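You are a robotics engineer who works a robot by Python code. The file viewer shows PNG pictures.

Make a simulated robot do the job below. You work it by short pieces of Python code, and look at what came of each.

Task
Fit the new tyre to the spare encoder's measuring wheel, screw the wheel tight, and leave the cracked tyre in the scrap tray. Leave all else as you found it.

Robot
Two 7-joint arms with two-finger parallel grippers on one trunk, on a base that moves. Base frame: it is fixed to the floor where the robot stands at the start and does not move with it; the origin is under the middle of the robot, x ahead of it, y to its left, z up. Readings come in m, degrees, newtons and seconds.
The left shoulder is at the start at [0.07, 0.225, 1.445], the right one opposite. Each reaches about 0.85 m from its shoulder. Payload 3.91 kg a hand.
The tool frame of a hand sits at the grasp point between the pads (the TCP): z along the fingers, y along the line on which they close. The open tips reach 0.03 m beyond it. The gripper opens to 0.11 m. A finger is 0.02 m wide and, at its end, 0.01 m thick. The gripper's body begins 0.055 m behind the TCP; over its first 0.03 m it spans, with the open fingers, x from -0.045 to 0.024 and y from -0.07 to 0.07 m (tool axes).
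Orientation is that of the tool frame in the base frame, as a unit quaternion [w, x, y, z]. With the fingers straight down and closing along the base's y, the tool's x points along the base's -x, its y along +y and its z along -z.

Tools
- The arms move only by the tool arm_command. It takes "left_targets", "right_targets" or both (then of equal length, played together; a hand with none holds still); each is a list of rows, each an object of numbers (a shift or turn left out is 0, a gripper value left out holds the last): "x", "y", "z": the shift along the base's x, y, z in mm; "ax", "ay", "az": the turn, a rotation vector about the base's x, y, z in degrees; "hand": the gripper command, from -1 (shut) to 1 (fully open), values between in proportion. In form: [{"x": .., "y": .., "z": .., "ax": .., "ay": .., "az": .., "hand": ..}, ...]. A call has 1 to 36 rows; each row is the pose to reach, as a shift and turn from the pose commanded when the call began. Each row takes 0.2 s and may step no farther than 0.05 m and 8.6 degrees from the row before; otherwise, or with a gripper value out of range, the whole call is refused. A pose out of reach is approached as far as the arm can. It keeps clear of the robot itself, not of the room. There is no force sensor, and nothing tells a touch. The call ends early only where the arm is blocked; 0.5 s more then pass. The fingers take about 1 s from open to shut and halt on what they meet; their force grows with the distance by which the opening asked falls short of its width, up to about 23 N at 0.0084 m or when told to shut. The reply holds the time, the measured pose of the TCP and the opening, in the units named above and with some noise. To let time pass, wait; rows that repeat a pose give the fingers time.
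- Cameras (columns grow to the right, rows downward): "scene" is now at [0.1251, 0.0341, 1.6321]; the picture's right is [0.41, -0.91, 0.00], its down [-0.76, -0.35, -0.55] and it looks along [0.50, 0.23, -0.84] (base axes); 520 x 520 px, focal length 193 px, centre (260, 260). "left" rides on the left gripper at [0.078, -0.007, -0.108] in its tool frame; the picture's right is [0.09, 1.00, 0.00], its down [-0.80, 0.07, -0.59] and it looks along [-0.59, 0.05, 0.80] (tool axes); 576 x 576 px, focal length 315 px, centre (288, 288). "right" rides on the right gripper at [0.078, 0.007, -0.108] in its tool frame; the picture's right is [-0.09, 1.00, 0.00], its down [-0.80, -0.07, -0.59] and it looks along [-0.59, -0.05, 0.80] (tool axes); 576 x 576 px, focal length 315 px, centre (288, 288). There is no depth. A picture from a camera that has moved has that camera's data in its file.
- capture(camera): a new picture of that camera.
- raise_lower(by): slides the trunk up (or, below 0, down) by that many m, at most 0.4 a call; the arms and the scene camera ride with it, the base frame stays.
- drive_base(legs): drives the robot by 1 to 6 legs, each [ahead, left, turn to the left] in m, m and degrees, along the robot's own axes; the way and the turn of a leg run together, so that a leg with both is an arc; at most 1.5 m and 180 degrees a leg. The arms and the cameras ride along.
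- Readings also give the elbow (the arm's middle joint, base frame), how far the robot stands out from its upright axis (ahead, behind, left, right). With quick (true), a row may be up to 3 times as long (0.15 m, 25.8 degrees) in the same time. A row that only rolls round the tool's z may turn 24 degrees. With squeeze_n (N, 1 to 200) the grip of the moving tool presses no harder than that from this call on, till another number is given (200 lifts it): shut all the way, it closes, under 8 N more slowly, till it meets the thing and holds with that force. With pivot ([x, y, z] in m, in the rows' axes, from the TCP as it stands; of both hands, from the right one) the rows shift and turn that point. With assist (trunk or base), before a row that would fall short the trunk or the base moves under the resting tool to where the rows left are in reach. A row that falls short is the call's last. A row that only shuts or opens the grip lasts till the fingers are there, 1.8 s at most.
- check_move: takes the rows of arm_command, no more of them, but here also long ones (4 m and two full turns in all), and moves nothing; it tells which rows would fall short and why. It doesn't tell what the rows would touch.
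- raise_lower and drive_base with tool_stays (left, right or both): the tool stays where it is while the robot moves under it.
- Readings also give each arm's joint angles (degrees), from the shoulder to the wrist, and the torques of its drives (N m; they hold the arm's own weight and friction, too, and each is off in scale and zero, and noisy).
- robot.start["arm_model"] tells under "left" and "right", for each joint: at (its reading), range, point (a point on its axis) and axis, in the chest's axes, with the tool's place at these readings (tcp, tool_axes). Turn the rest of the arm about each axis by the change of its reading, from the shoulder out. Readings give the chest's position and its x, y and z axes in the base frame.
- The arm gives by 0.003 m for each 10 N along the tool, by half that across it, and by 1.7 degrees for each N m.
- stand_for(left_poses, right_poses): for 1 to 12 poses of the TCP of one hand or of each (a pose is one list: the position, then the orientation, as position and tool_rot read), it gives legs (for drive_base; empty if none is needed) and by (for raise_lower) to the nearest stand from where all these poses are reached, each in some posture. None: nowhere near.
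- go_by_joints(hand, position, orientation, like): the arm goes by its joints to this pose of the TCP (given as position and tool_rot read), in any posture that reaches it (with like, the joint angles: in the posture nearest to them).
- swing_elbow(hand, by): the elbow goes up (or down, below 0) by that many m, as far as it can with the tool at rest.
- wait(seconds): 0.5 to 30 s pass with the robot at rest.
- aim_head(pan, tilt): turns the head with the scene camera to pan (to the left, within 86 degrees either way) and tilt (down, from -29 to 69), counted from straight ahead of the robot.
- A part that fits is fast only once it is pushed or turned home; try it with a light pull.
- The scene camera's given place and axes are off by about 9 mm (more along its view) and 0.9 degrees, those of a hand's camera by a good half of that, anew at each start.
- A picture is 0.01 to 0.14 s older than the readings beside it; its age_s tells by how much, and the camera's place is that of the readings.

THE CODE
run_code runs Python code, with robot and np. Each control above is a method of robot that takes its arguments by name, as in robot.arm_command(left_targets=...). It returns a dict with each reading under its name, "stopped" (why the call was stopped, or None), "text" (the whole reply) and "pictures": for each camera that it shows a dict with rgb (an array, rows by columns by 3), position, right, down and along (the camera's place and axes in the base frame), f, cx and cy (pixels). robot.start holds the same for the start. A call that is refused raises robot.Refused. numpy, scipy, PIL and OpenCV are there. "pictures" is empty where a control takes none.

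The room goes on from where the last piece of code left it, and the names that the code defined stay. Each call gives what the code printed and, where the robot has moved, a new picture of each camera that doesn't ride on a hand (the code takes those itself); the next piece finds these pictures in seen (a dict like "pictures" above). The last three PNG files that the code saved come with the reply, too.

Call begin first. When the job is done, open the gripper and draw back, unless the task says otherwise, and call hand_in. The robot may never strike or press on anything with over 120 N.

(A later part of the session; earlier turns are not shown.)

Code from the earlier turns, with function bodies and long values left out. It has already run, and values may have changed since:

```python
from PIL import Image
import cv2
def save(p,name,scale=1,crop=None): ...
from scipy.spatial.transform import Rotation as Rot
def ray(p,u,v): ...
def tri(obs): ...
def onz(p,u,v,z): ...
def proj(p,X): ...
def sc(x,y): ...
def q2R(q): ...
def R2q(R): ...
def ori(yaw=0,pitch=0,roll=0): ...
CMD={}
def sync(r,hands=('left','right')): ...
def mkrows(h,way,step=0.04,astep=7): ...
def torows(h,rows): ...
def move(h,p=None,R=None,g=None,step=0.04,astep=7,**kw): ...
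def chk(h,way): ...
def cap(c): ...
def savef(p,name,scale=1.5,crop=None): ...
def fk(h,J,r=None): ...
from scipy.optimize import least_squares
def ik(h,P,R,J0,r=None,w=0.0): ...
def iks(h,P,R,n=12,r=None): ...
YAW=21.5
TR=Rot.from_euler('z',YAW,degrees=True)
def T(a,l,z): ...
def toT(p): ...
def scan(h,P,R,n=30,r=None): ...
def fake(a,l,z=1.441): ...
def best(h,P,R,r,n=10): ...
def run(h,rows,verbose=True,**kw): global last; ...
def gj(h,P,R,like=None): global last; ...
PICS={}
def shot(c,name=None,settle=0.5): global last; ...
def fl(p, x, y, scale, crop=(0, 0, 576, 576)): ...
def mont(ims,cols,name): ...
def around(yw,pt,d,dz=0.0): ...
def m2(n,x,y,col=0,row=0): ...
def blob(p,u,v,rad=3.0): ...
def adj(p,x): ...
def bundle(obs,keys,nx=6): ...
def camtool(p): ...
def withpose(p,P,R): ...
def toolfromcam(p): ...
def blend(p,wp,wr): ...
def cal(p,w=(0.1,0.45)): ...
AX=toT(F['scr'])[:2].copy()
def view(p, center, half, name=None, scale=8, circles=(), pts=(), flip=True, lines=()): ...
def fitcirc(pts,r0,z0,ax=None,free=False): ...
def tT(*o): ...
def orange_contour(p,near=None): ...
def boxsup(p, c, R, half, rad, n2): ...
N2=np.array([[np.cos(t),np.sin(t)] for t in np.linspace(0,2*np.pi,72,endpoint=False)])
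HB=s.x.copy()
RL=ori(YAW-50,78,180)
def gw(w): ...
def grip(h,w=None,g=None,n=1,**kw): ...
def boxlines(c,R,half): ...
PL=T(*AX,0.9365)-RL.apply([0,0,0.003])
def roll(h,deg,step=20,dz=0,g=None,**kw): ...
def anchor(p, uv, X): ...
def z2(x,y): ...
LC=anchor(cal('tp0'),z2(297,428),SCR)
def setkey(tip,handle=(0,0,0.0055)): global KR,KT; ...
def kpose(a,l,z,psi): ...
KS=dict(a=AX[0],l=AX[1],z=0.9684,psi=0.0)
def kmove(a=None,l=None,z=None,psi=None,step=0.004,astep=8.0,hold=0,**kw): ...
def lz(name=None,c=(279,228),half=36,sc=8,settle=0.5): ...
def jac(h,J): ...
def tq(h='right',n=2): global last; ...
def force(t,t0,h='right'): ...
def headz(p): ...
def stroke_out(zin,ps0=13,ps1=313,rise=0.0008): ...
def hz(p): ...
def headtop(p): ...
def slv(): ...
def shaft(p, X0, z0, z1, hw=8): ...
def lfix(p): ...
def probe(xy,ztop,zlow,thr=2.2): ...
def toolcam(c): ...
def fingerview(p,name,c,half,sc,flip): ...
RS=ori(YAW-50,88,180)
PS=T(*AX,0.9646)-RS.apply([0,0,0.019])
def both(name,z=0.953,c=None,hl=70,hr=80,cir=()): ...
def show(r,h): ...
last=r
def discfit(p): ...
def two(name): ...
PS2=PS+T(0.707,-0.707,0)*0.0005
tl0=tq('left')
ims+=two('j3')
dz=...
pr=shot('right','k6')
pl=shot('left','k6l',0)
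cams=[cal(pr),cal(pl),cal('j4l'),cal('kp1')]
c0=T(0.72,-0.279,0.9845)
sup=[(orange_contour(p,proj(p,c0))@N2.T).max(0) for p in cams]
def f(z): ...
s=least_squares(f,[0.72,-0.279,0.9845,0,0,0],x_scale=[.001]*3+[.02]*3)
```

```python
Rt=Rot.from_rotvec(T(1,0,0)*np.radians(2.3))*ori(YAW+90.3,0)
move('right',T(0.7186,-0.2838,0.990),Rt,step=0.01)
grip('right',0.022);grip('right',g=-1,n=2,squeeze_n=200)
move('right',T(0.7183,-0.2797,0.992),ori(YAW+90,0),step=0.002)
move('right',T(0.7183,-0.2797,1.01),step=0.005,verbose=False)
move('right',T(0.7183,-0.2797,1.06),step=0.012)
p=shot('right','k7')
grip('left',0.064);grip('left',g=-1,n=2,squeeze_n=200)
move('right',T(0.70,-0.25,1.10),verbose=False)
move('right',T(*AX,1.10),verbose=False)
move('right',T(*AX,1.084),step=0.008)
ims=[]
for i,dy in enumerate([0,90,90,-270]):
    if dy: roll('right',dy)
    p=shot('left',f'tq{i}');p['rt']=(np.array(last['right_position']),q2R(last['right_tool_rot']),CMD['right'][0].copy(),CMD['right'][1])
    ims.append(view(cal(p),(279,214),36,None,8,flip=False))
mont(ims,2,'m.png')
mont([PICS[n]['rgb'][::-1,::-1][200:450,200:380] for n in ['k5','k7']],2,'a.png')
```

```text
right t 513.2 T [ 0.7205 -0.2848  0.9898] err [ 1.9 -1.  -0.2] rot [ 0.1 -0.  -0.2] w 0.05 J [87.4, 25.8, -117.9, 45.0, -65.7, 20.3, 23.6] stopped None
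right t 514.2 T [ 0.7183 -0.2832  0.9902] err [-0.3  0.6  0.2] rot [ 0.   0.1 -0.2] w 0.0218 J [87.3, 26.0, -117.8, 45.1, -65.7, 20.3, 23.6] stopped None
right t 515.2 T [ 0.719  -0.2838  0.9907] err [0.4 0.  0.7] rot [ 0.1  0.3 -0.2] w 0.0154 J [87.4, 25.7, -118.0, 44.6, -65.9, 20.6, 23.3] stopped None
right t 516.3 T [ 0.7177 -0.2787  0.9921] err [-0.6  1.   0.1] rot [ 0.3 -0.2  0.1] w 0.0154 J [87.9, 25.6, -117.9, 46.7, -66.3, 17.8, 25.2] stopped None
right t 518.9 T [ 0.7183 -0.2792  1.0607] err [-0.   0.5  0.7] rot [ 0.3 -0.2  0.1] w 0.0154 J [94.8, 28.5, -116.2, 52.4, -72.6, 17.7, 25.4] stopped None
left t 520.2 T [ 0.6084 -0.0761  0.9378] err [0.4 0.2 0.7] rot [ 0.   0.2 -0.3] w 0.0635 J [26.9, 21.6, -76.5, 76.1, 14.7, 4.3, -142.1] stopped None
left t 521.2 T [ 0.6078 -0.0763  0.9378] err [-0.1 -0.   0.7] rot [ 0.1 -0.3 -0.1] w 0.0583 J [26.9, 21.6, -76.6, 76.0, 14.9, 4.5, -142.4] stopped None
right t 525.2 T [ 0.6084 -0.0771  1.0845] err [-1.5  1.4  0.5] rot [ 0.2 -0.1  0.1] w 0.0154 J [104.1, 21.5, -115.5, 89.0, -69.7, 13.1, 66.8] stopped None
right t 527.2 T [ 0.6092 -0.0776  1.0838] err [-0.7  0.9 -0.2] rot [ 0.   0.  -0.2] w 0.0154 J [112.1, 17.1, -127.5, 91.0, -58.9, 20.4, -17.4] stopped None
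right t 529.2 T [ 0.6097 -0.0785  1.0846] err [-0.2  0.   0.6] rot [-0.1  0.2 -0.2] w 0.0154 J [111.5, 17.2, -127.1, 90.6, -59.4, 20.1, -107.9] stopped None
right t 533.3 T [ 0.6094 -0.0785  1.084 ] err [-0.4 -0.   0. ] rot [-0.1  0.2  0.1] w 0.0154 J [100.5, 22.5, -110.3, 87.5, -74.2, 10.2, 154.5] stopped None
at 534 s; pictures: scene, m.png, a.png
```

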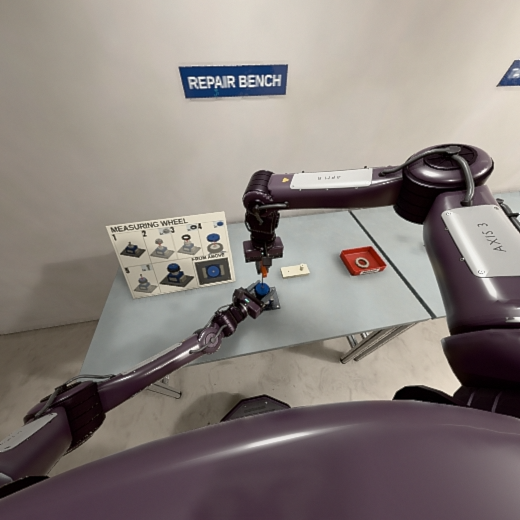

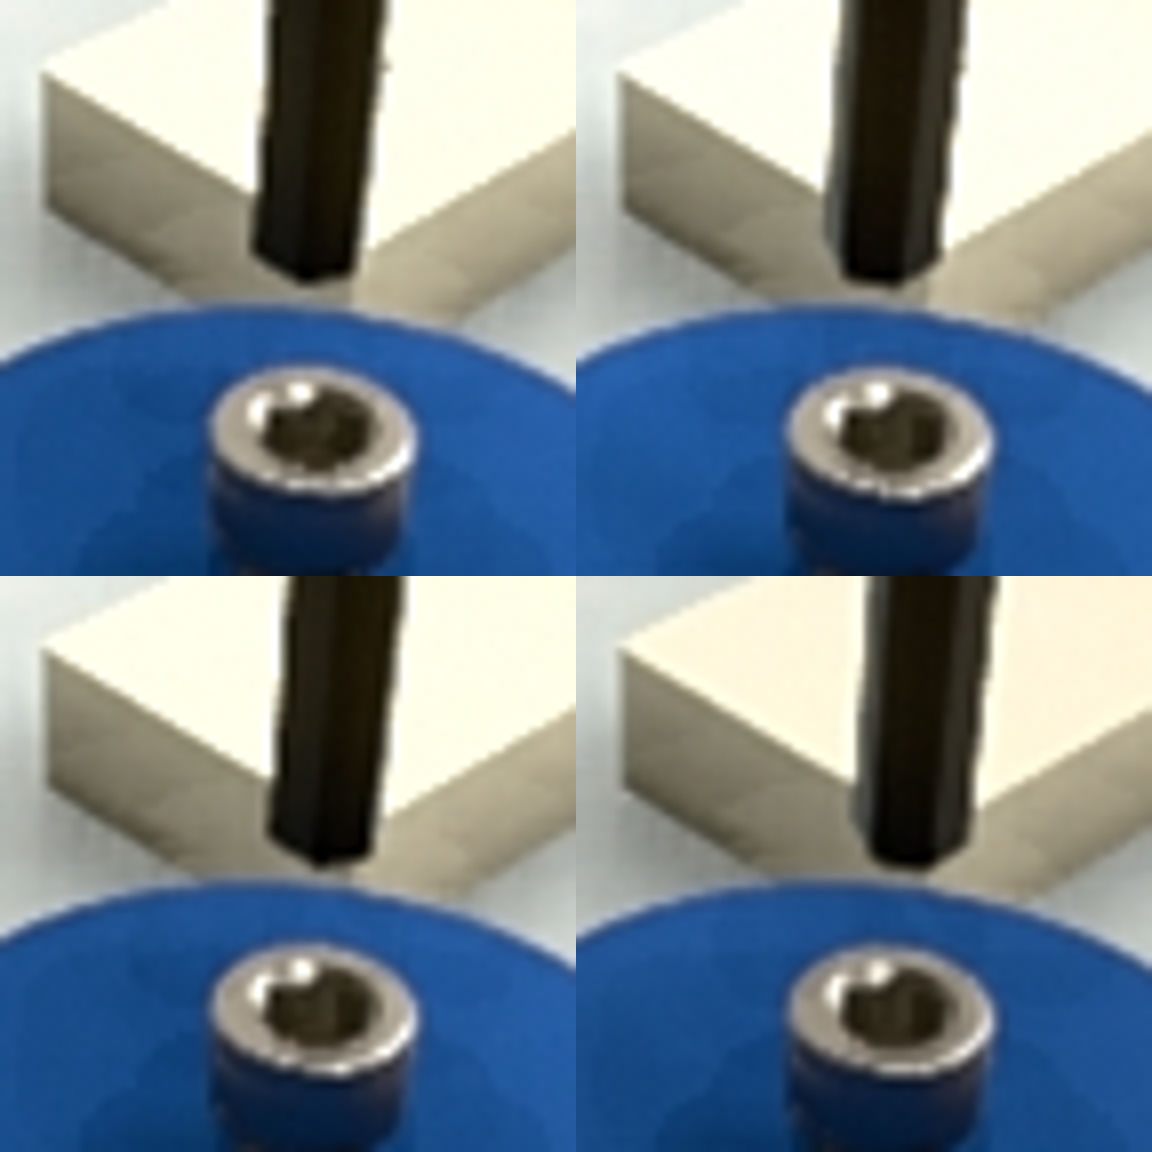

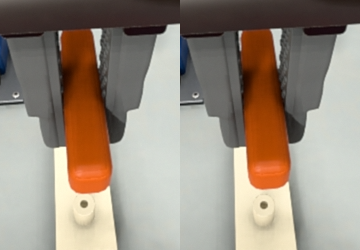

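```python
LC2=dict(LC);LC2['cy']=LC['cy']+2.1;LC2['cx']=LC['cx']+0.2
def z3(x,y): return np.array([243+(x+.5)/8,178+(y+.5)/8])
cor={0:[(251,250),(301,286),(354,275)],1:[(247,245),(268,281),(322,288),(367,262)],2:[(266,256),(318,294),(372,278)],3:[(276,255),(297,291),(353,296),(393,268)]}
def f(z):
    out=[]
    for i in cor:
        Pm,Rm,P,R=PICS[f'tq{i}']['rt']
        H=np.array([proj(LC2,P+R.apply(z[:3]+0.0028*np.array([np.cos(z[3]+k*np.pi/3),np.sin(z[3]+k*np.pi/3),0])))+[z[4],0] for k in range(6)])
        for q in cor[i]:
            e=H-z3(*q);out+=list(e[np.argmin(np.linalg.norm(e,axis=1))])
    return np.array(out)
s=least_squares(f,[0,0,0.109,np.radians(25),0],x_scale=[.001,.001,.001,.3,1])
print(s.x[:3]*1000,np.degrees(s.x[3]),s.x[4],np.sqrt(np.mean(s.fun**2)))
for z in [0.9622,0.9626,0.963]:print(toT(onz(LC2,*z3(314,432),z)))
setkey(s.x[:3])
KS.update(a=AX[0],l=AX[1],z=1.084-s.x[2],psi=0.0)
view(cal('k6l'),(284,236),16,'a.png',24,flip=False)
```

```text
[  0.3059  -0.4951 111.8056] 28.143221644562402 -0.13992801105736144 0.7844691878477627
[ 0.6096 -0.0789  0.9622]
[ 0.6093 -0.0785  0.9626]
[ 0.609  -0.0781  0.963 ]
at 534 s; pictures: a.png
```

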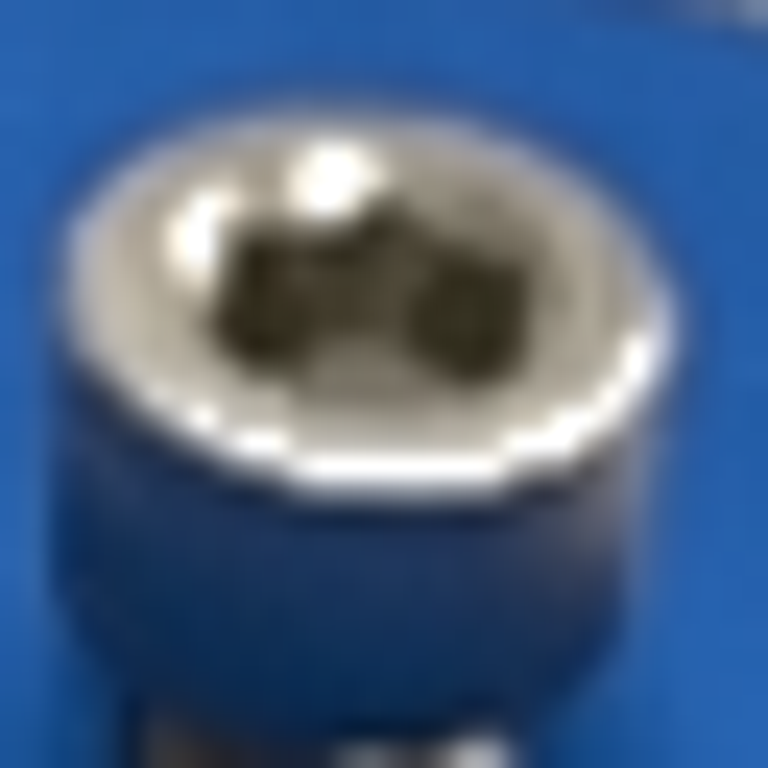

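```python
kmove(psi=274,z=0.970,astep=8.4,verbose=False)
kmove(a=0.6094,l=-0.0786,z=0.9645,step=0.002);t0=tq()
def lz2(name=None,settle=0): return lz(name,c=(281,230),half=32,sc=6,settle=settle)
ims=[lz2()]
for z in [0.9625,0.961,0.9595,0.9585,0.9578]:
    kmove(z=z,verbose=False);f_=force(tq(n=1),t0);print(z,f_,toT(last['right_position']));ims.append(lz2())
    if f_[2]>3.5:break
mont(ims,3,'m.png')
```

```text
right t 542.2 T [ 0.6092 -0.0789  1.0761] err [-0.2 -0.3 -0.2] rot [ 0.1  0.4 -0.2] w 0.0154 J [110.7, 17.2, -127.1, 90.5, -59.1, 19.2, -111.8] stopped None
0.9625 [ 0.1  0.2 -0.2] [ 0.6097 -0.0781  1.0751]
0.961 [ 0.4 -0.6  3.3] [ 0.6094 -0.0781  1.075 ]
0.9595 [-0.5  0.3  5.7] [ 0.6097 -0.0784  1.075 ]
at 546 s; pictures: scene, m.png
```

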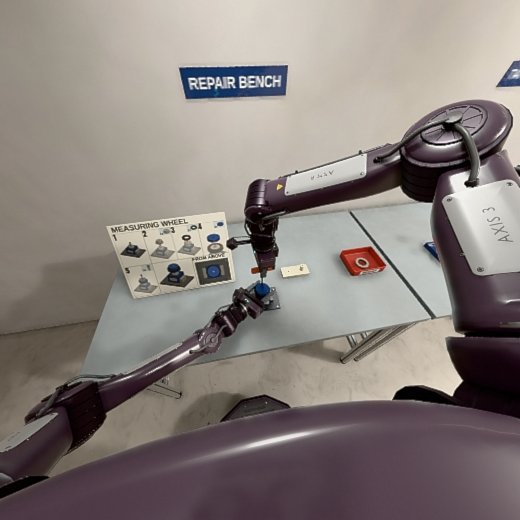

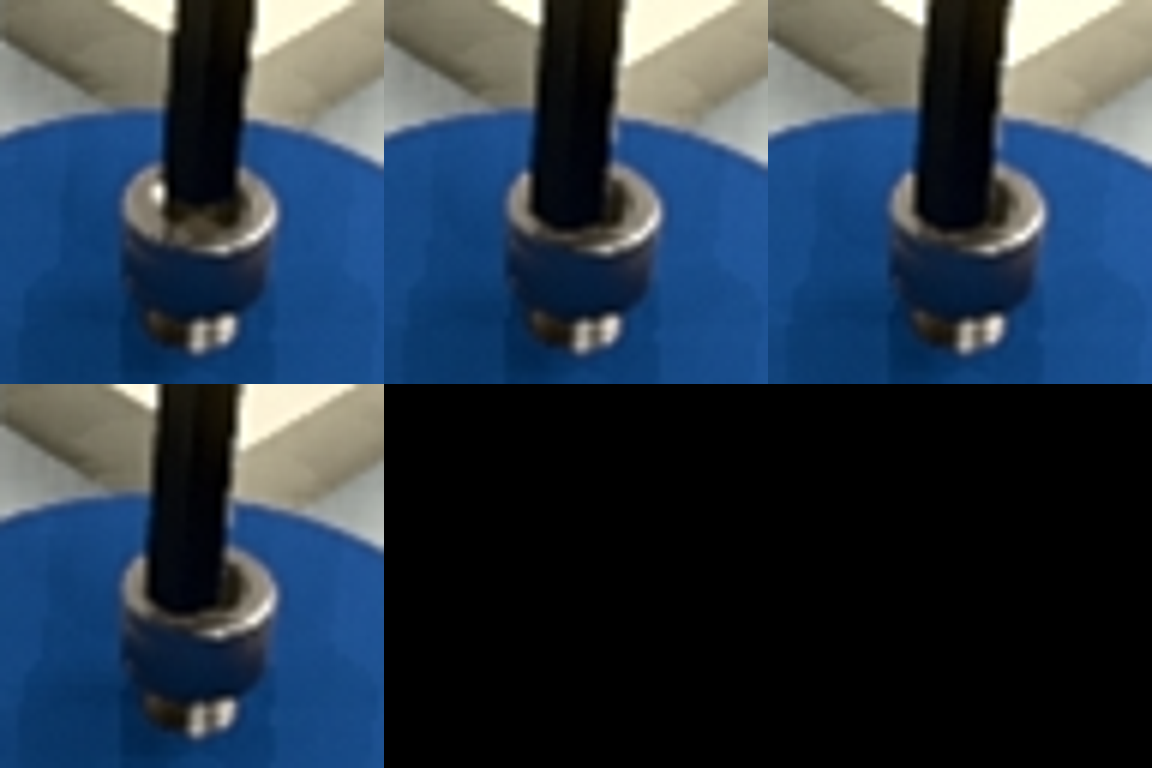

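```python
RIGHT=np.array([-0.766,-0.643]);FAR=np.array([0.643,-0.766])
kmove(z=0.964,verbose=False)
xy=np.array([KS['a'],KS['l']])+0.0006*RIGHT
kmove(a=xy[0],l=xy[1],psi=270,verbose=False);t0=tq()
ims=[lz2()]
for z in [0.9625,0.961,0.9595,0.9585,0.9578]:
    kmove(z=z,verbose=False);f_=force(tq(n=1),t0);print(z,f_,toT(last['right_position']));ims.append(lz2())
    if f_[2]>3:break
mont(ims,3,'m.png')
```

```text
0.9625 [-0.1  0.1 -0.3] [ 0.6078 -0.0785  1.0749]
0.961 [ 0.7 -0.   2. ] [ 0.6102 -0.0776  1.073 ]
0.9595 [ 1.9 -1.1  3. ] [ 0.6082 -0.079   1.0732]
0.9585 [ 1.8 -1.8  0.5] [ 0.6094 -0.0788  1.0711]
0.9578 [ 2.1 -1.   1.7] [ 0.6092 -0.0791  1.071 ]
at 553 s; pictures: scene, m.png
```

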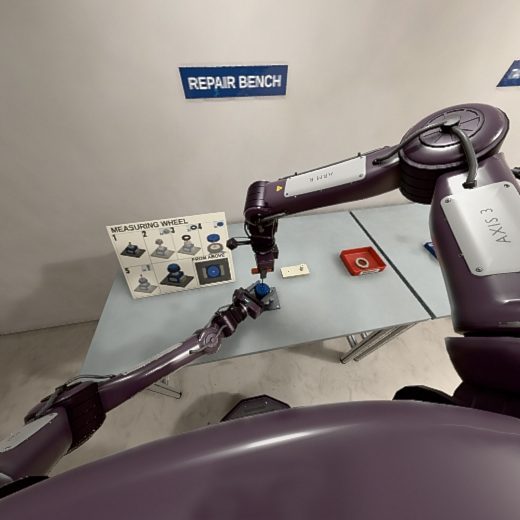

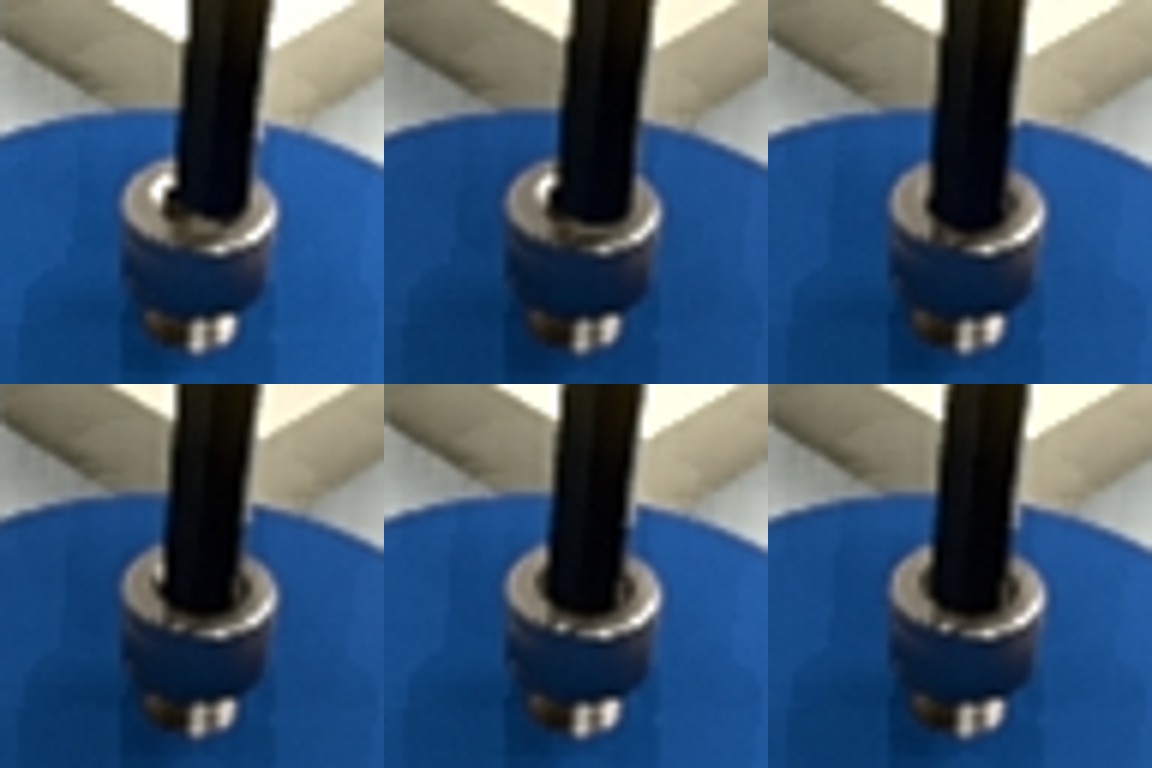

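```python
LCs=LC;LC=LC2
KX=np.array([0.6096,-0.0786])
kmove(a=KX[0],l=KX[1],z=0.957,verbose=False);print(force(tq(n=1),t0))
H=[hz(shot('left',None,0))];ims=[lz2()]
for ps,z in [(200,0.9568),(110,0.9566),(10,0.9563)]:
    kmove(psi=ps,z=z,astep=8.4,verbose=False);t=tq(n=1);print(ps,force(t,t0),t[6],toT(last['right_position']));ims.append(lz2());H.append(hz(shot('left',None,0)))
print(np.array(H));mont(ims,4,'m.png')
```

```text
[ 0.9 -2.   4.8]
200 [ 1.2 -0.9  3.1] -0.01 [ 0.61   -0.0786  1.0708]
110 [ 1.9 -1.3  3.4] 0.01 [ 0.6105 -0.0781  1.0699]
Traceback (most recent call last):
  File "code85", line 7, in <module>
    kmove(psi=ps,z=z,astep=8.4,verbose=False);t=tq(n=1);print(ps,force(t,t0),t[6],toT(last['right_position']));ims.append(lz2());H.append(hz(shot('left',None,0)))
                                                                                                                                          ~~^^^^^^^^^^^^^^^^^^^^^
  File "code47", line 9, in hz
    v=headtop(p);o,d=ray(LC,281,v);A=T(*AX,0)[:2]
  File "code48", line 8, in headtop
    i0=4*(217-195);seg=s[i0:];k=np.nonzero(seg>90)[0].min()
                                ~~~~~~~~~~~~~~~~~~~~~~~~~^^
ValueError: zero-size array to reduction operation minimum which has no identity
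at 559 s; pictures: scene
```

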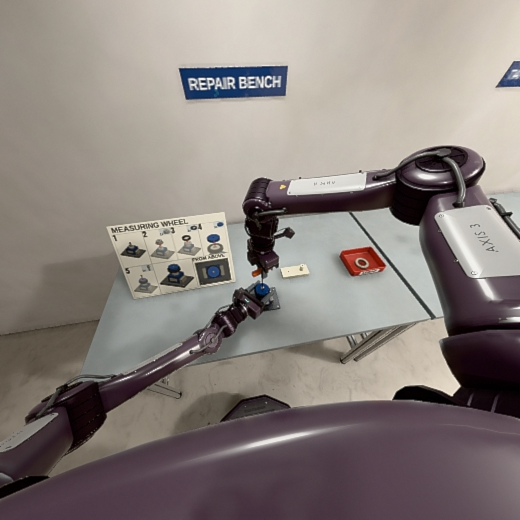

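```python
def headtop(p):
    im=cv2.resize(p['rgb'].astype(np.float32),None,fx=4,fy=4,interpolation=cv2.INTER_CUBIC)
    s=im[222*4:252*4,276*4:286*4].mean(1)[:,0]
    k=np.nonzero(s>0.6*s.max())[0].min()
    while k+1<len(s) and s[k+1]>=s[k]:k+=1
    pk=s[k]
    while k<len(s)-1 and s[k]>0.6*pk:k+=1
    return 222+k/4
H.append(hz(shot('left',None,0)))
kmove(psi=10,z=0.9563,astep=8.4,verbose=False);t=tq(n=1);print(force(t,t0),t[6],toT(last['right_position']));ims.append(lz2());H.append(hz(shot('left',None,0)))
print(np.array(H));mont(ims,4,'m.png')
```

```text
[ 3.4 -1.7  4.3] 0.04 [ 0.6102 -0.0781  1.0696]
[0.9549 0.9624 0.962  0.962 ]
at 563 s; pictures: scene, m.png
```

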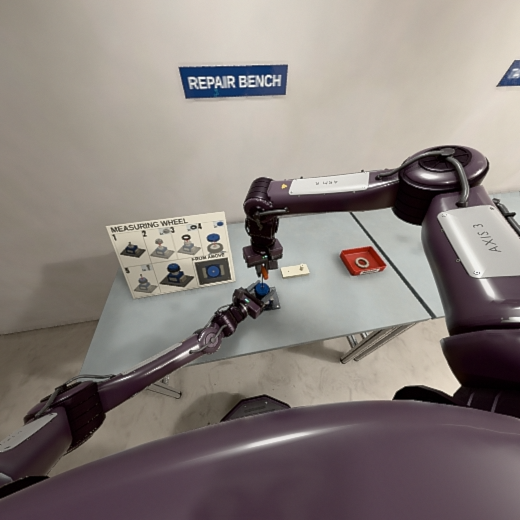

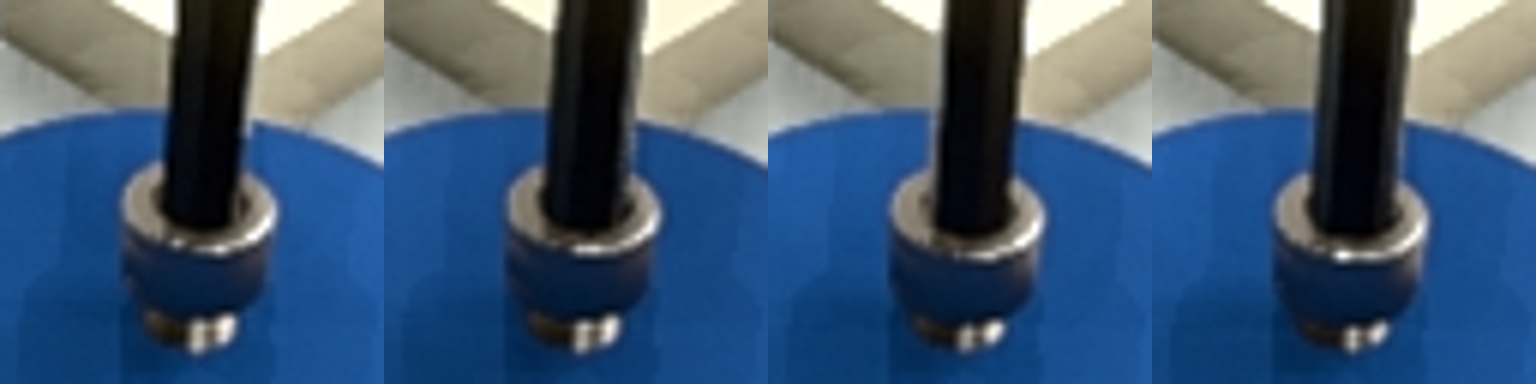

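```python
def seat(zin):
    # returns once the key is at the bottom of the socket
    for off in [(0,0),(0.5,0),(-0.5,0),(0,0.6),(0,-0.6)]:
        xy=KX+0.001*(off[0]*RIGHT+off[1]*FAR)
        kmove(a=xy[0],l=xy[1],z=zin+0.0075,verbose=False);t0=tq(n=1)
        kmove(z=zin+0.0022,step=0.0015,verbose=False);f_=force(tq(n=1),t0)
        if f_[2]<2.8:
            kmove(a=KX[0],l=KX[1],z=zin,step=0.0012,verbose=False);f2=force(tq(n=1),t0)
            print('seat',off,f_,f2,round(last['right_position'][2]-CMD['right'][0][2],4))
            return t0
        print('miss',off,f_)
    raise RuntimeError('not seated')
def rewind(ps):
    zin=KS['z'];kmove(z=zin+0.012,verbose=False);kmove(psi=ps,astep=8.4,verbose=False);a=lz2(settle=0.5)
    return a,seat(zin)
ims=[]
for k in range(3):
    a,t0=rewind(312);z0=KS['z'];ims+=[a,lz2()]
    stop=False
    for ps in [212,112,10]:
        kmove(psi=ps,z=z0-0.00083*(312-ps)/300,astep=8.4,verbose=False);t=tq(n=1);print(ps,force(t,t0),t[6],round(last['right_position'][2],4))
        if abs(t[6])>0.12:stop=True;break
    ims.append(lz2());print('head',hz(shot('left',None,0)))
    if stop:break
mont(ims,3,'m.png')
```

```text
miss (0, 0) [-1.6 -0.4  7. ]
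miss (0.5, 0) [-1.3 -0.7  6.8]
miss (-0.5, 0) [-1.1 -0.5  6.9]
seat (0, 0.6) [ 1.2 -2.1 -0.1] [ 1.1 -2.5  3.4] 0.0008
212 [ 2.3 -2.1  1.9] 0.02 1.0705
112 [ 2.9 -1.9  2.9] 0.04 1.0702
10 [ 3.1 -2.4  2.8] 0.02 1.0688
head 0.9610164742837713
miss (0, 0) [-2.  -1.4  7.4]
miss (0.5, 0) [-1.2 -0.7  6.2]
miss (-0.5, 0) [ 0.4 -1.   6. ]
miss (0, 0.6) [-1.2 -0.3  5. ]
miss (0, -0.6) [-1.4 -1.   5.8]
Traceback (most recent call last):
  File "code87", line 19, in <module>
    a,t0=rewind(312);z0=KS['z'];ims+=[a,lz2()]
         ~~~~~~^^^^^
  File "code87", line 16, in rewind
    return a,seat(zin)
             ~~~~^^^^^
  File "code87", line 13, in seat
    raise RuntimeError('not seated')
RuntimeError: not seated
at 617 s; pictures: scene
```

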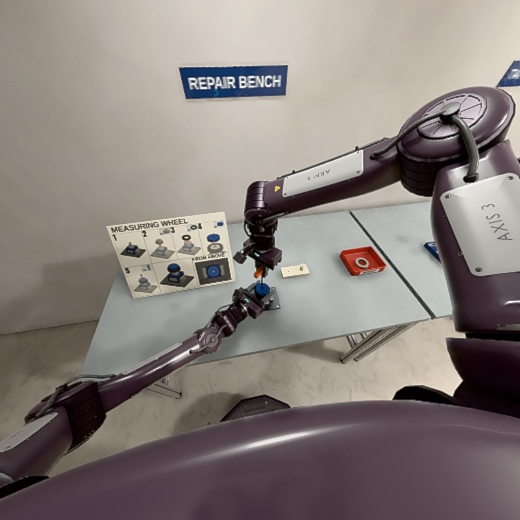

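```python
i0=lz(c=(281,224),half=32,sc=9)
kmove(a=KX[0],l=KX[1],z=0.9675,verbose=False)
ims=[i0]
for ps in [312,222,132,42,312]:
    kmove(psi=ps,astep=8.4,verbose=False);p=shot('left',f'u{ps}_{len(ims)}');ims.append(view(cal(p),(281,224),32,None,9,flip=False))
    print(ps,np.round(toT(np.array(last['right_position'])-CMD['right'][0])*1000,1))
mont(ims,3,'m.png')
p=shot('right','k8',0);print([ (orange_contour(PICS[n],np.array([290,240]))@N2[::18].T).max(0) for n in ['k7','k8']])
```

```text
312 [1.2 1.2 0.1]
222 [0.1 0.  0.8]
132 [0.1 0.7 0.5]
42 [-0.5  1.5 -0.2]
312 [-0.4  1.  -0.3]
[array([ 315.375,  347.375, -265.875, -186.625]), array([ 314.375,  348.375, -265.375, -185.625])]
at 636 s; pictures: scene, m.png
```

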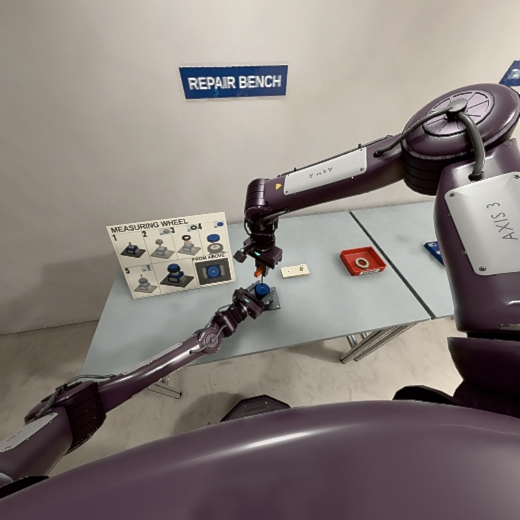

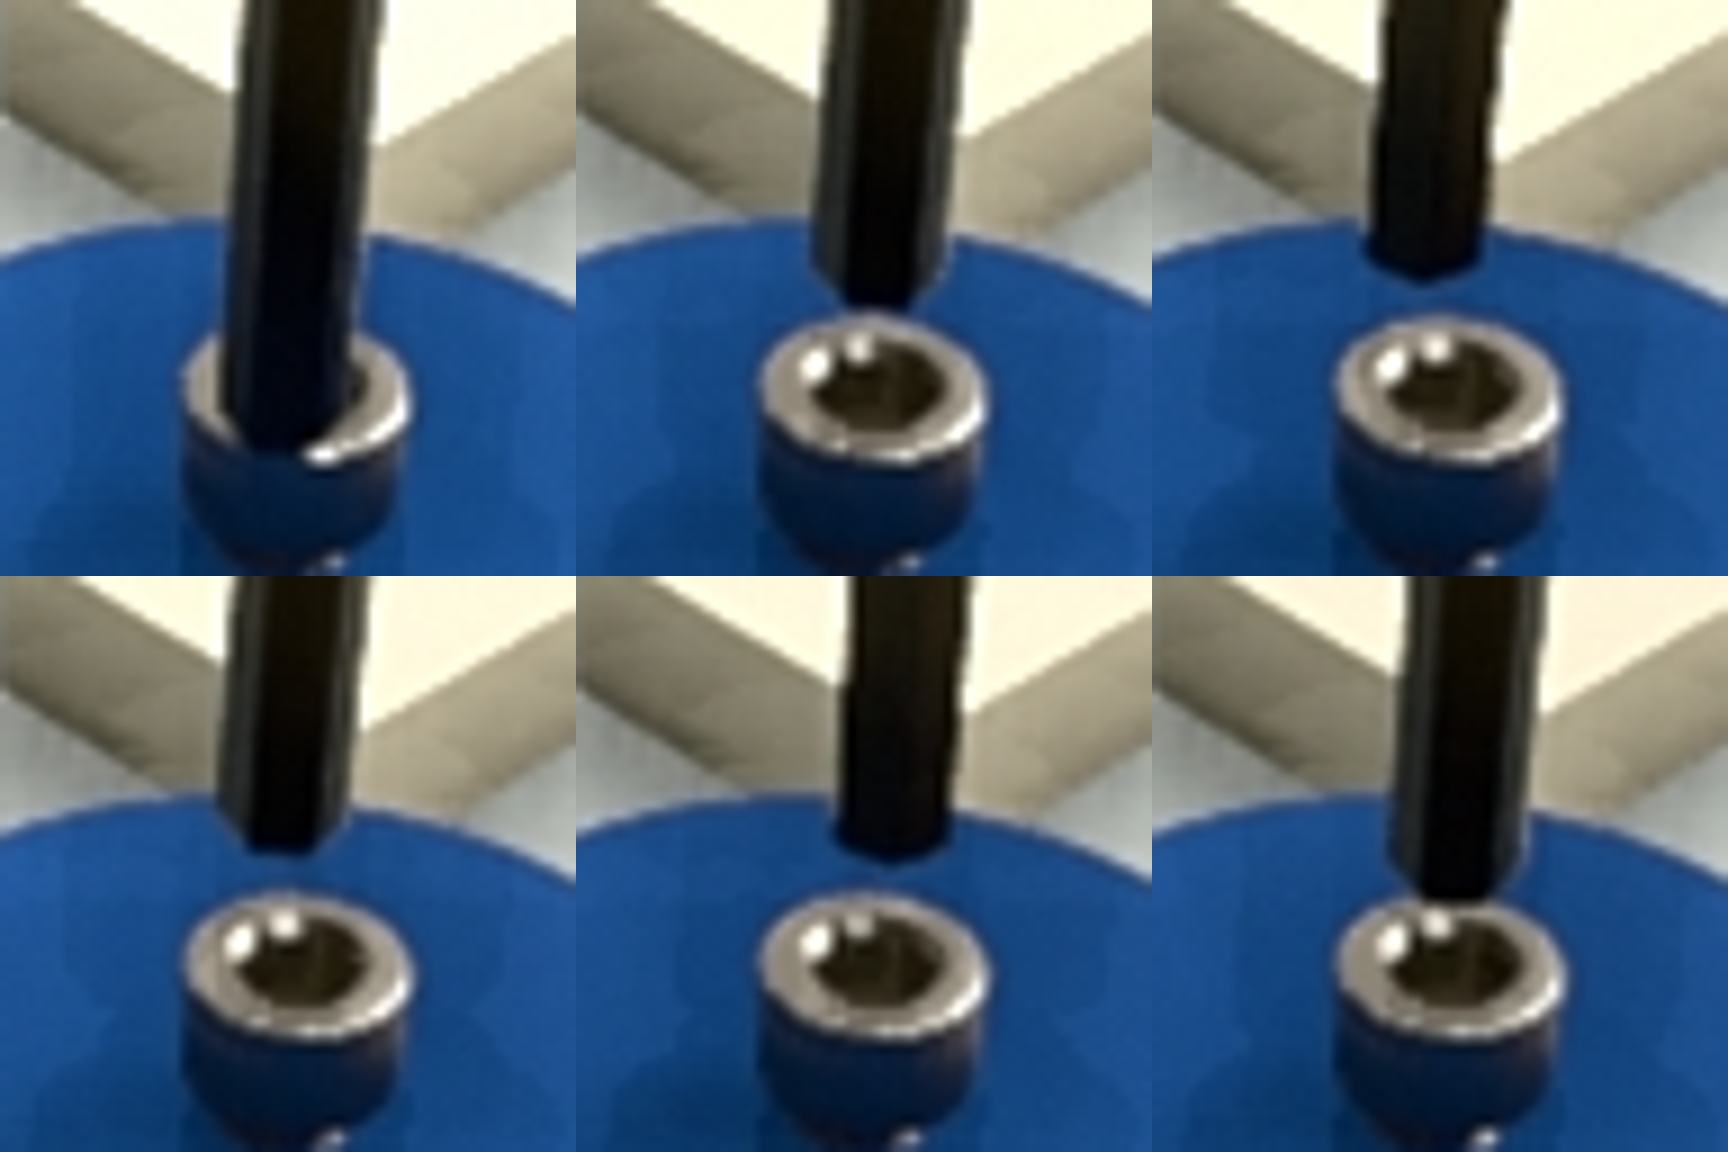

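```python
def z4(x,y): return np.array([249+(x+.5)/9,192+(y+.5)/9])
cor={'u312_1':[(234,265),(270,307),(335,307),(370,272)],'u222_2':[(213,255),(272,287),(329,265)],'u132_3':[(215,230),(248,276),(310,278),(350,243)],'u42_4':[(257,265),(314,289),(374,270)],'u312_5':[(234,285),(272,326),(338,326),(376,285)]}
def f(z):
    out=[]
    for n in cor:
        P,R=kpose(KX[0],KX[1],0.9675,float(n[1:].split('_')[0]))
        H=np.array([proj(LC2,P+R.apply(z[:3]+0.0028*np.array([np.cos(z[3]+k*np.pi/3),np.sin(z[3]+k*np.pi/3),0])))+[z[4],0] for k in range(6)])
        for q in cor[n]:
            e=H-z4(*q);out+=list(e[np.argmin(np.linalg.norm(e,axis=1))])
    return np.array(out)
s=least_squares(f,[0,0,0.111,np.radians(28),0],x_scale=[.001,.001,.001,.3,1])
print(KT*1000,s.x[:3]*1000,np.degrees(s.x[3]),s.x[4],np.sqrt(np.mean(s.fun**2)))
print(toT(onz(LC2,*z4(298,390),0.961)))
```

```text
[  0.3059  -0.4951 111.8056] [  1.4097  -0.8709 111.5126] 29.253856791505704 -1.307023135548878 0.9120145065782116
[ 0.6093 -0.0786  0.961 ]
at 636 s; pictures: none, as the robot has not moved
```

```python
setkey(s.x[:3]);KX=np.array([0.6096,-0.0794])
kmove(a=KX[0],l=KX[1],z=0.9665,psi=312,verbose=False);ims=[lz2(settle=0.5)]
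def seat(zin):
    for off in [(0,0),(0,0.7),(0,-0.7),(0.6,0),(-0.6,0)]:
        xy=KX+0.001*(off[0]*RIGHT+off[1]*FAR)
        kmove(a=xy[0],l=xy[1],z=zin+0.0075,verbose=False);t0=tq(n=1)
        kmove(z=zin+0.003,step=0.0015,verbose=False);f_=force(tq(n=1),t0)
        if f_[2]<2.5:
            kmove(a=KX[0],l=KX[1],z=zin,step=0.0012,verbose=False);f2=force(tq(n=1),t0)
            print('seat',off,f_,f2,round(last['right_position'][2]-CMD['right'][0][2],4))
            return t0
        print('miss',off,f_)
    raise RuntimeError('not seated')
t0=seat(0.9557);z0=KS['z'];ims.append(lz2())
for ps in [212,112,10]:
    kmove(psi=ps,z=z0-0.00083*(312-ps)/300,astep=8.4,verbose=False);t=tq(n=1);print(ps,force(t,t0),t[6],round(last['right_position'][2],4))
    if abs(t[6])>0.12:break
ims.append(lz2());print('head',hz(shot('left',None,0)))
mont(ims,3,'m.png')
```

```text
miss (0, 0) [ 0.2 -1.   4.7]
seat (0, 0.7) [-1.  -1.3  1. ] [ 0.2 -2.5  3.5] 0.0024
212 [ 0.  -1.5  2.4] 0.02 1.0693
112 [ 0.2 -1.4  2. ] 0.03 1.0688
10 [ 1.8 -3.3  3.3] -0.09 1.0691
head 0.9605379092292953
at 654 s; pictures: scene, m.png
```

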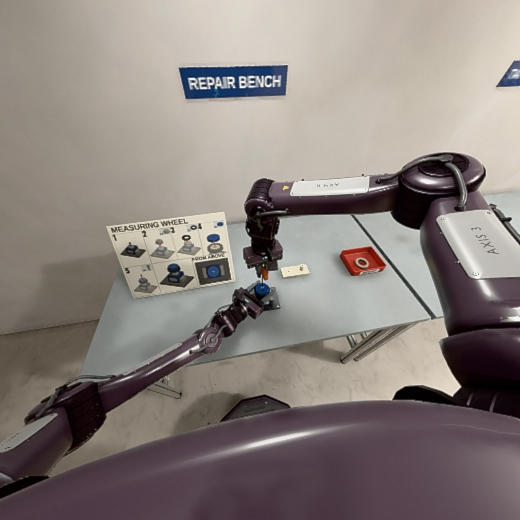

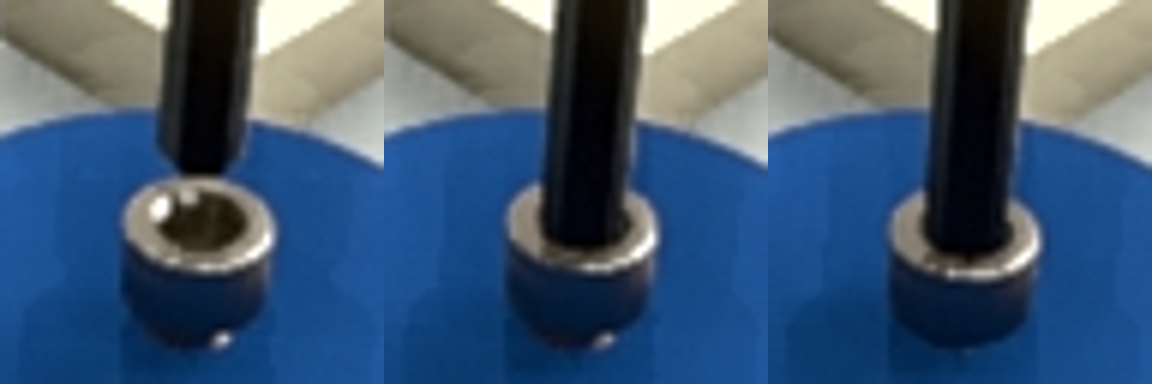

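```python
KX=KX+0.0008*FAR
a,t0=rewind(312);z0=KS['z'];ims=[a,lz2()]
for ps in [212,112,60,10]:
    kmove(psi=ps,z=z0-0.00083*(312-ps)/300,astep=8.4,verbose=False);t=tq(n=1);print(ps,force(t,t0),t[6],round(last['right_position'][2],4))
    if abs(t[6])>0.12:break
ims.append(lz2());print('head',hz(shot('left',None,0)))
mont(ims,3,'m.png')
```

```text
seat (0, 0) [-0.3 -0.5  0.4] [-0.8 -0.3  2.4] 0.0023
212 [-1.  -1.   2.8] 0.05 1.0684
112 [ 0.1 -1.1  2.9] 0.02 1.0675
60 [ 1.6 -1.8  2.5] -0.05 1.0673
10 [ 0.5 -1.5  3.4] 0.01 1.0672
head 0.9595719858122207
at 678 s; pictures: scene, m.png
```

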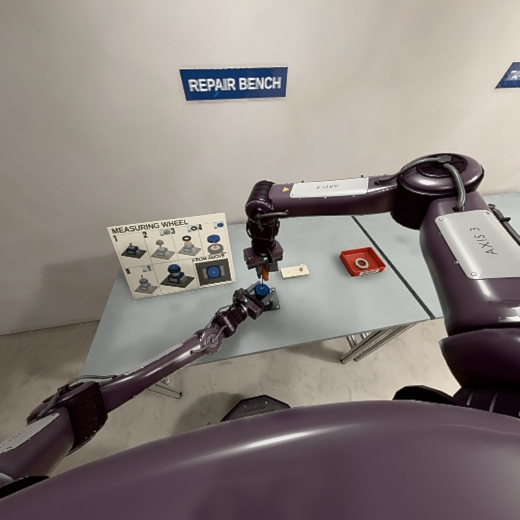

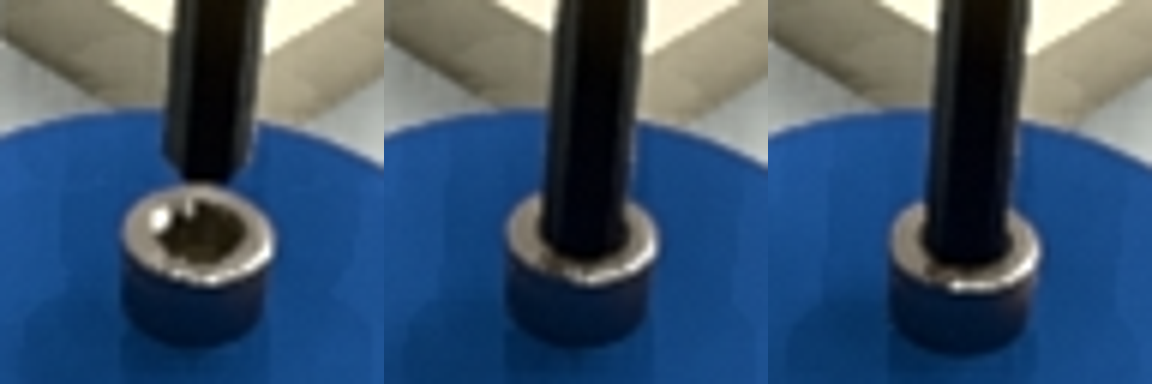

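```python
a,t0=rewind(312);z0=KS['z'];ims=[a,lz2()]
def creep(ps_list,z0,p0,thr=0.13):
    for ps in ps_list:
        kmove(psi=ps,z=max(z0-0.00083*(p0-ps)/300,0.9528),astep=8.4,verbose=False);t=tq(n=1)
        e=np.degrees((q2R(last['right_tool_rot'])*CMD['right'][1].inv()).as_rotvec())[2]
        print(ps,force(t,t0),'J7',t[6],'lag',round(e,1),'w',last['right_gripper_width'],last['left_gripper_width'],round(last['right_position'][2],4))
        if t[6]>thr:return True
    return False
hit=creep([262,230,200,175,150,130,110,95,80,65,50,35,20,10],z0,312)
ims.append(lz2());print('head',hz(shot('left',None,0)))
mont(ims,3,'m.png')
```

```text
seat (0, 0) [-1.   0.3  0.2] [-0.3 -0.2  3.8] 0.0016
262 [-0.6 -0.2  3.6] J7 0.03 lag -0.0 w 0.0154 0.0581 1.0671
230 [-0.5 -0.8  3. ] J7 0.02 lag 0.0 w 0.0154 0.0581 1.067
200 [ 0.1 -0.9  2.9] J7 0.02 lag 0.1 w 0.0154 0.0581 1.0674
175 [0.4 0.2 3.1] J7 0.04 lag -0.1 w 0.0154 0.0581 1.0673
150 [ 0.5 -0.1  3.8] J7 -0.01 lag -0.1 w 0.0154 0.0581 1.0673
130 [ 0.4 -0.2  3.2] J7 0.03 lag 0.1 w 0.0154 0.0581 1.0672
110 [ 1.4 -0.1  3.5] J7 -0.01 lag -0.2 w 0.0154 0.0581 1.0671
95 [ 1.5 -1.4  3. ] J7 0.02 lag -0.3 w 0.0154 0.0581 1.0671
80 [ 0.5 -1.3  3.5] J7 -0.03 lag -0.2 w 0.0154 0.0581 1.0671
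65 [ 1.6 -1.3  3.9] J7 -0.01 lag -0.2 w 0.0154 0.0581 1.067
50 [ 1.7 -0.7  3.4] J7 0.05 lag -0.2 w 0.0154 0.0581 1.0665
35 [ 1.9 -1.4  3.4] J7 -0.04 lag -0.1 w 0.0154 0.0581 1.0665
20 [ 0.6 -1.7  3.8] J7 0.01 lag -0.0 w 0.0154 0.0581 1.0665
10 [ 0.3 -1.4  3.7] J7 0.06 lag 0.2 w 0.0154 0.0581 1.0665
head 0.9589622527160151
at 713 s; pictures: scene, m.png
```

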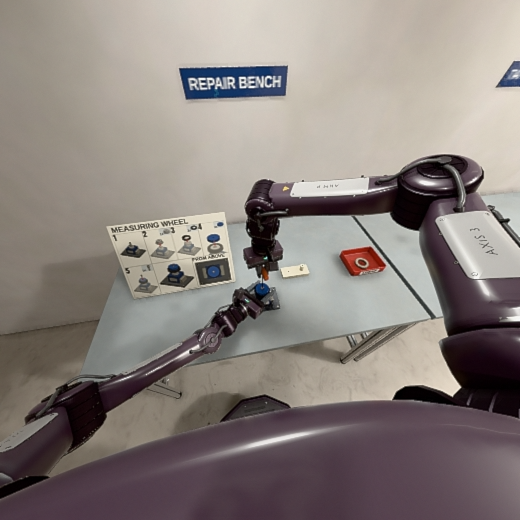

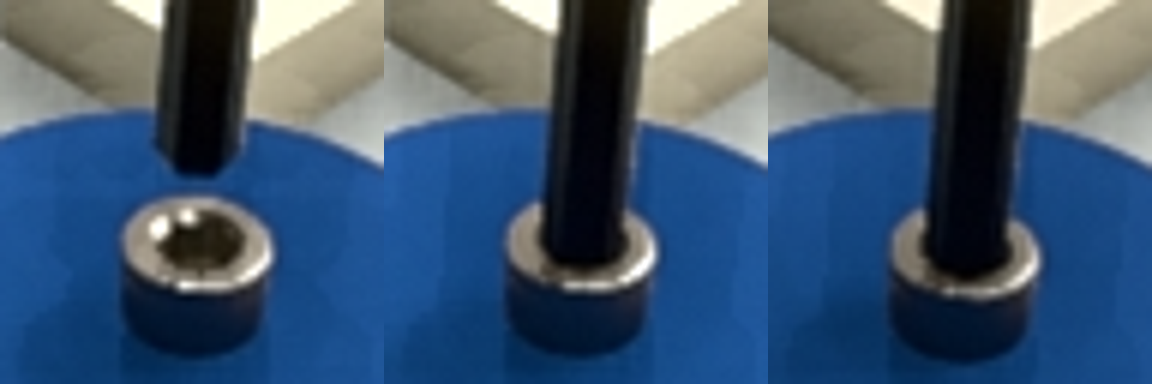

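```python
a,t0=rewind(312);z0=KS['z'];ims=[a,lz2()]
hit=creep(list(range(304,150,-8)),z0,312,thr=0.11)
ims.append(lz2());print('head',hz(shot('left',None,0)))
mont(ims,3,'m.png')
```

```text
miss (0, 0) [-0.9 -0.8  5.4]
miss (0, 0.7) [-2.7 -0.9  6.8]
miss (0, -0.7) [ 0.2 -0.8  4.3]
miss (0.6, 0) [ 0.5 -0.5  3.9]
miss (-0.6, 0) [-1.4 -1.5  5. ]
Traceback (most recent call last):
  File "code93", line 2, in <module>
    a,t0=rewind(312);z0=KS['z'];ims=[a,lz2()]
         ~~~~~~^^^^^
  File "code87", line 16, in rewind
    return a,seat(zin)
             ~~~~^^^^^
  File "code90", line 14, in seat
    raise RuntimeError('not seated')
RuntimeError: not seated
at 735 s; pictures: scene
```

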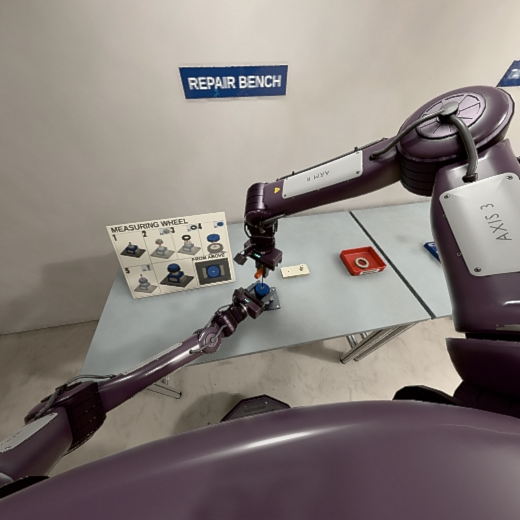

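```python
i0=lz(c=(281,228),half=32,sc=9);ZIN=0.9532
kmove(a=KX[0],l=KX[1],z=0.9655,verbose=False)
ims=[i0]
for ps in [312,222,132,42,312]:
    kmove(psi=ps,astep=8.4,verbose=False);p=shot('left',f'v{ps}_{len(ims)}');ims.append(view(cal(p),(281,228),32,None,9,flip=False))
    print(ps,np.round(toT(np.array(last['right_position'])-CMD['right'][0])*1000,1))
mont(ims,3,'m.png')
```

```text
312 [ 0.6 -0.9  0.3]
222 [-1.1 -0.3  0.6]
132 [ 1.3 -0.5 -0. ]
42 [ 1.2 -0.5 -0.2]
312 [ 0.5 -0.1  1. ]
at 754 s; pictures: scene, m.png
```

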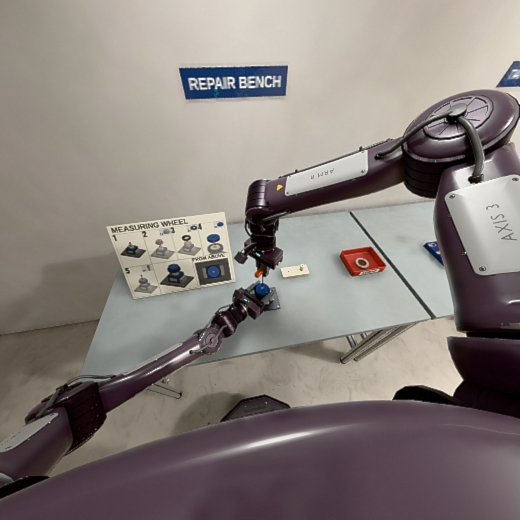

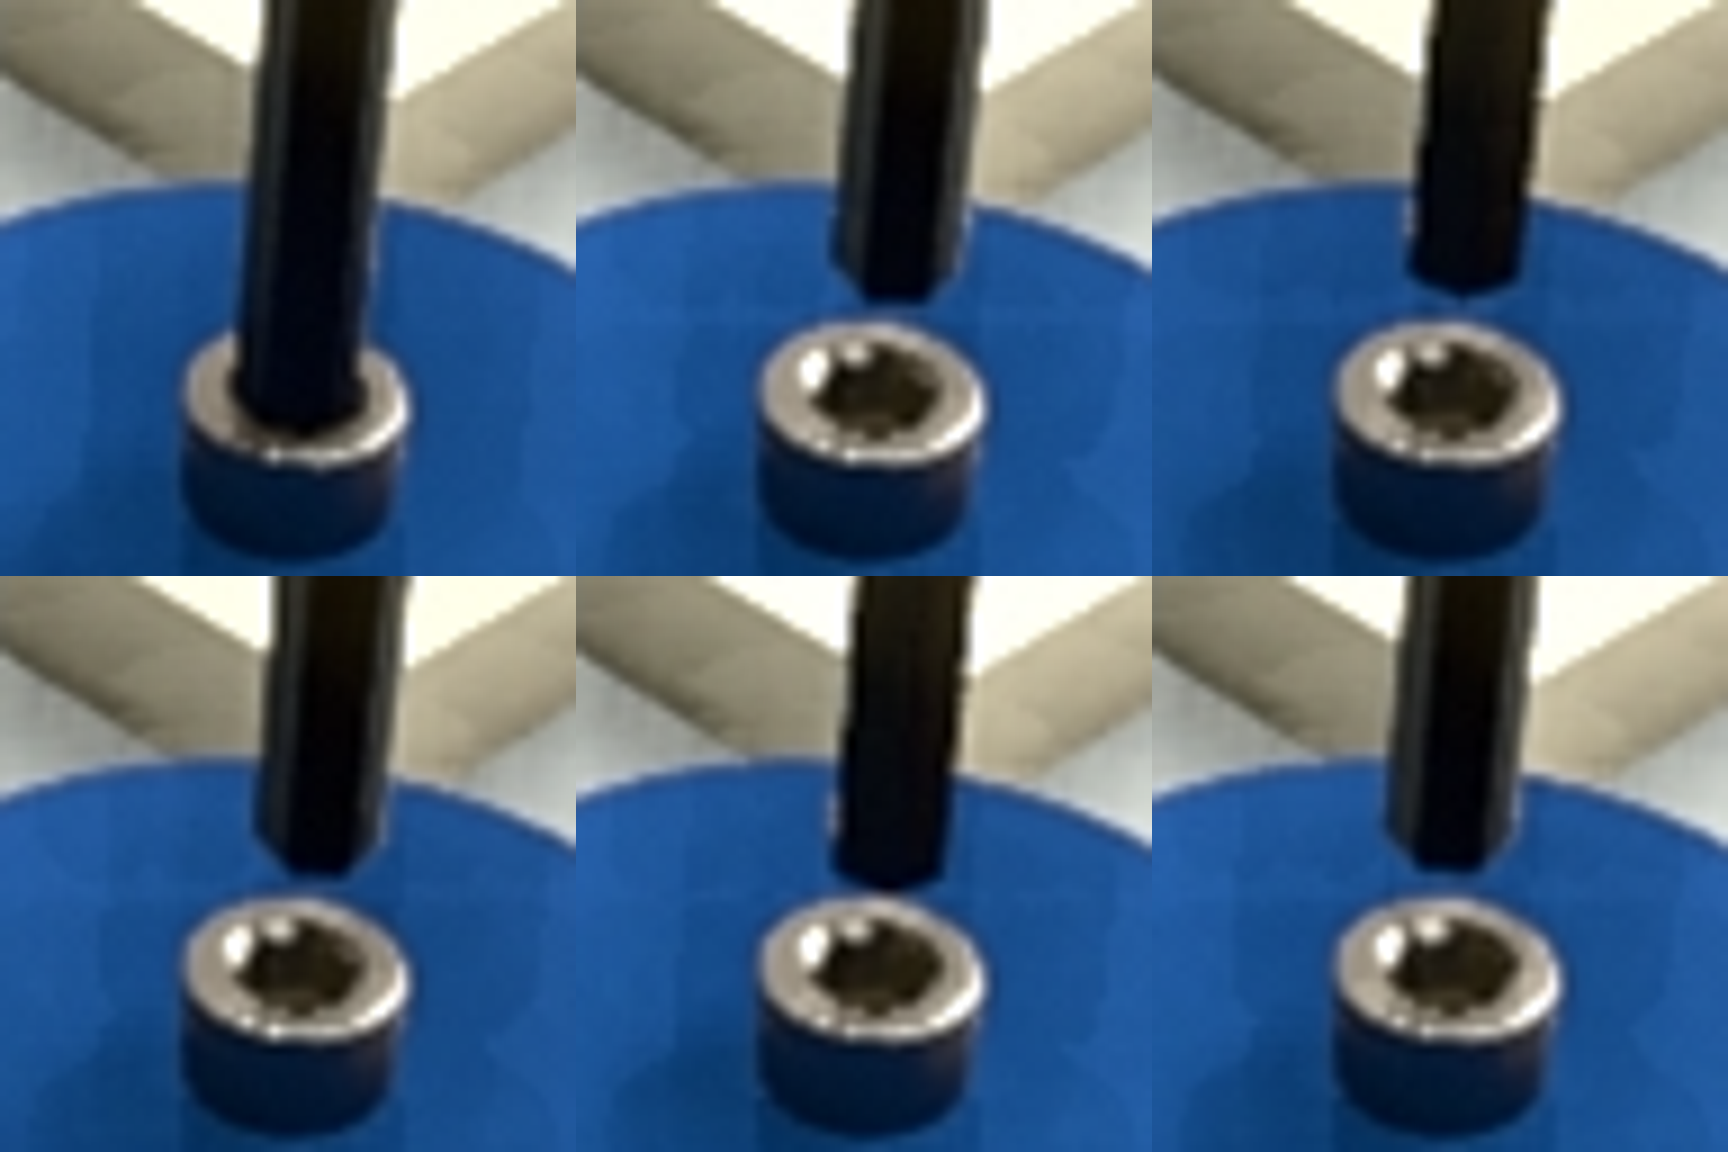

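```python
KX=KX-0.0002*RIGHT
kmove(a=KX[0],l=KX[1],psi=272,verbose=False)
kmove(z=0.9607,verbose=False);t0=tq()
kmove(z=0.9562,step=0.0015,verbose=False)
ok=False
for ps in [272,266,260,254]:
    kmove(psi=ps,verbose=False);f_=force(tq(n=1),t0);print(ps,f_,round(last['right_position'][2],4))
    if f_[2]<2:ok=True;break
if ok:
    kmove(z=0.9532,step=0.001,verbose=False);print(force(tq(n=1),t0),round(last['right_position'][2],4))
Image.fromarray(lz(c=(281,228),half=32,sc=9)).save('a.png')
```

```text
272 [-0.6 -0.   1.7] 1.067
[-1.6 -0.3  6.4] 1.0669
at 761 s; pictures: scene, a.png
```

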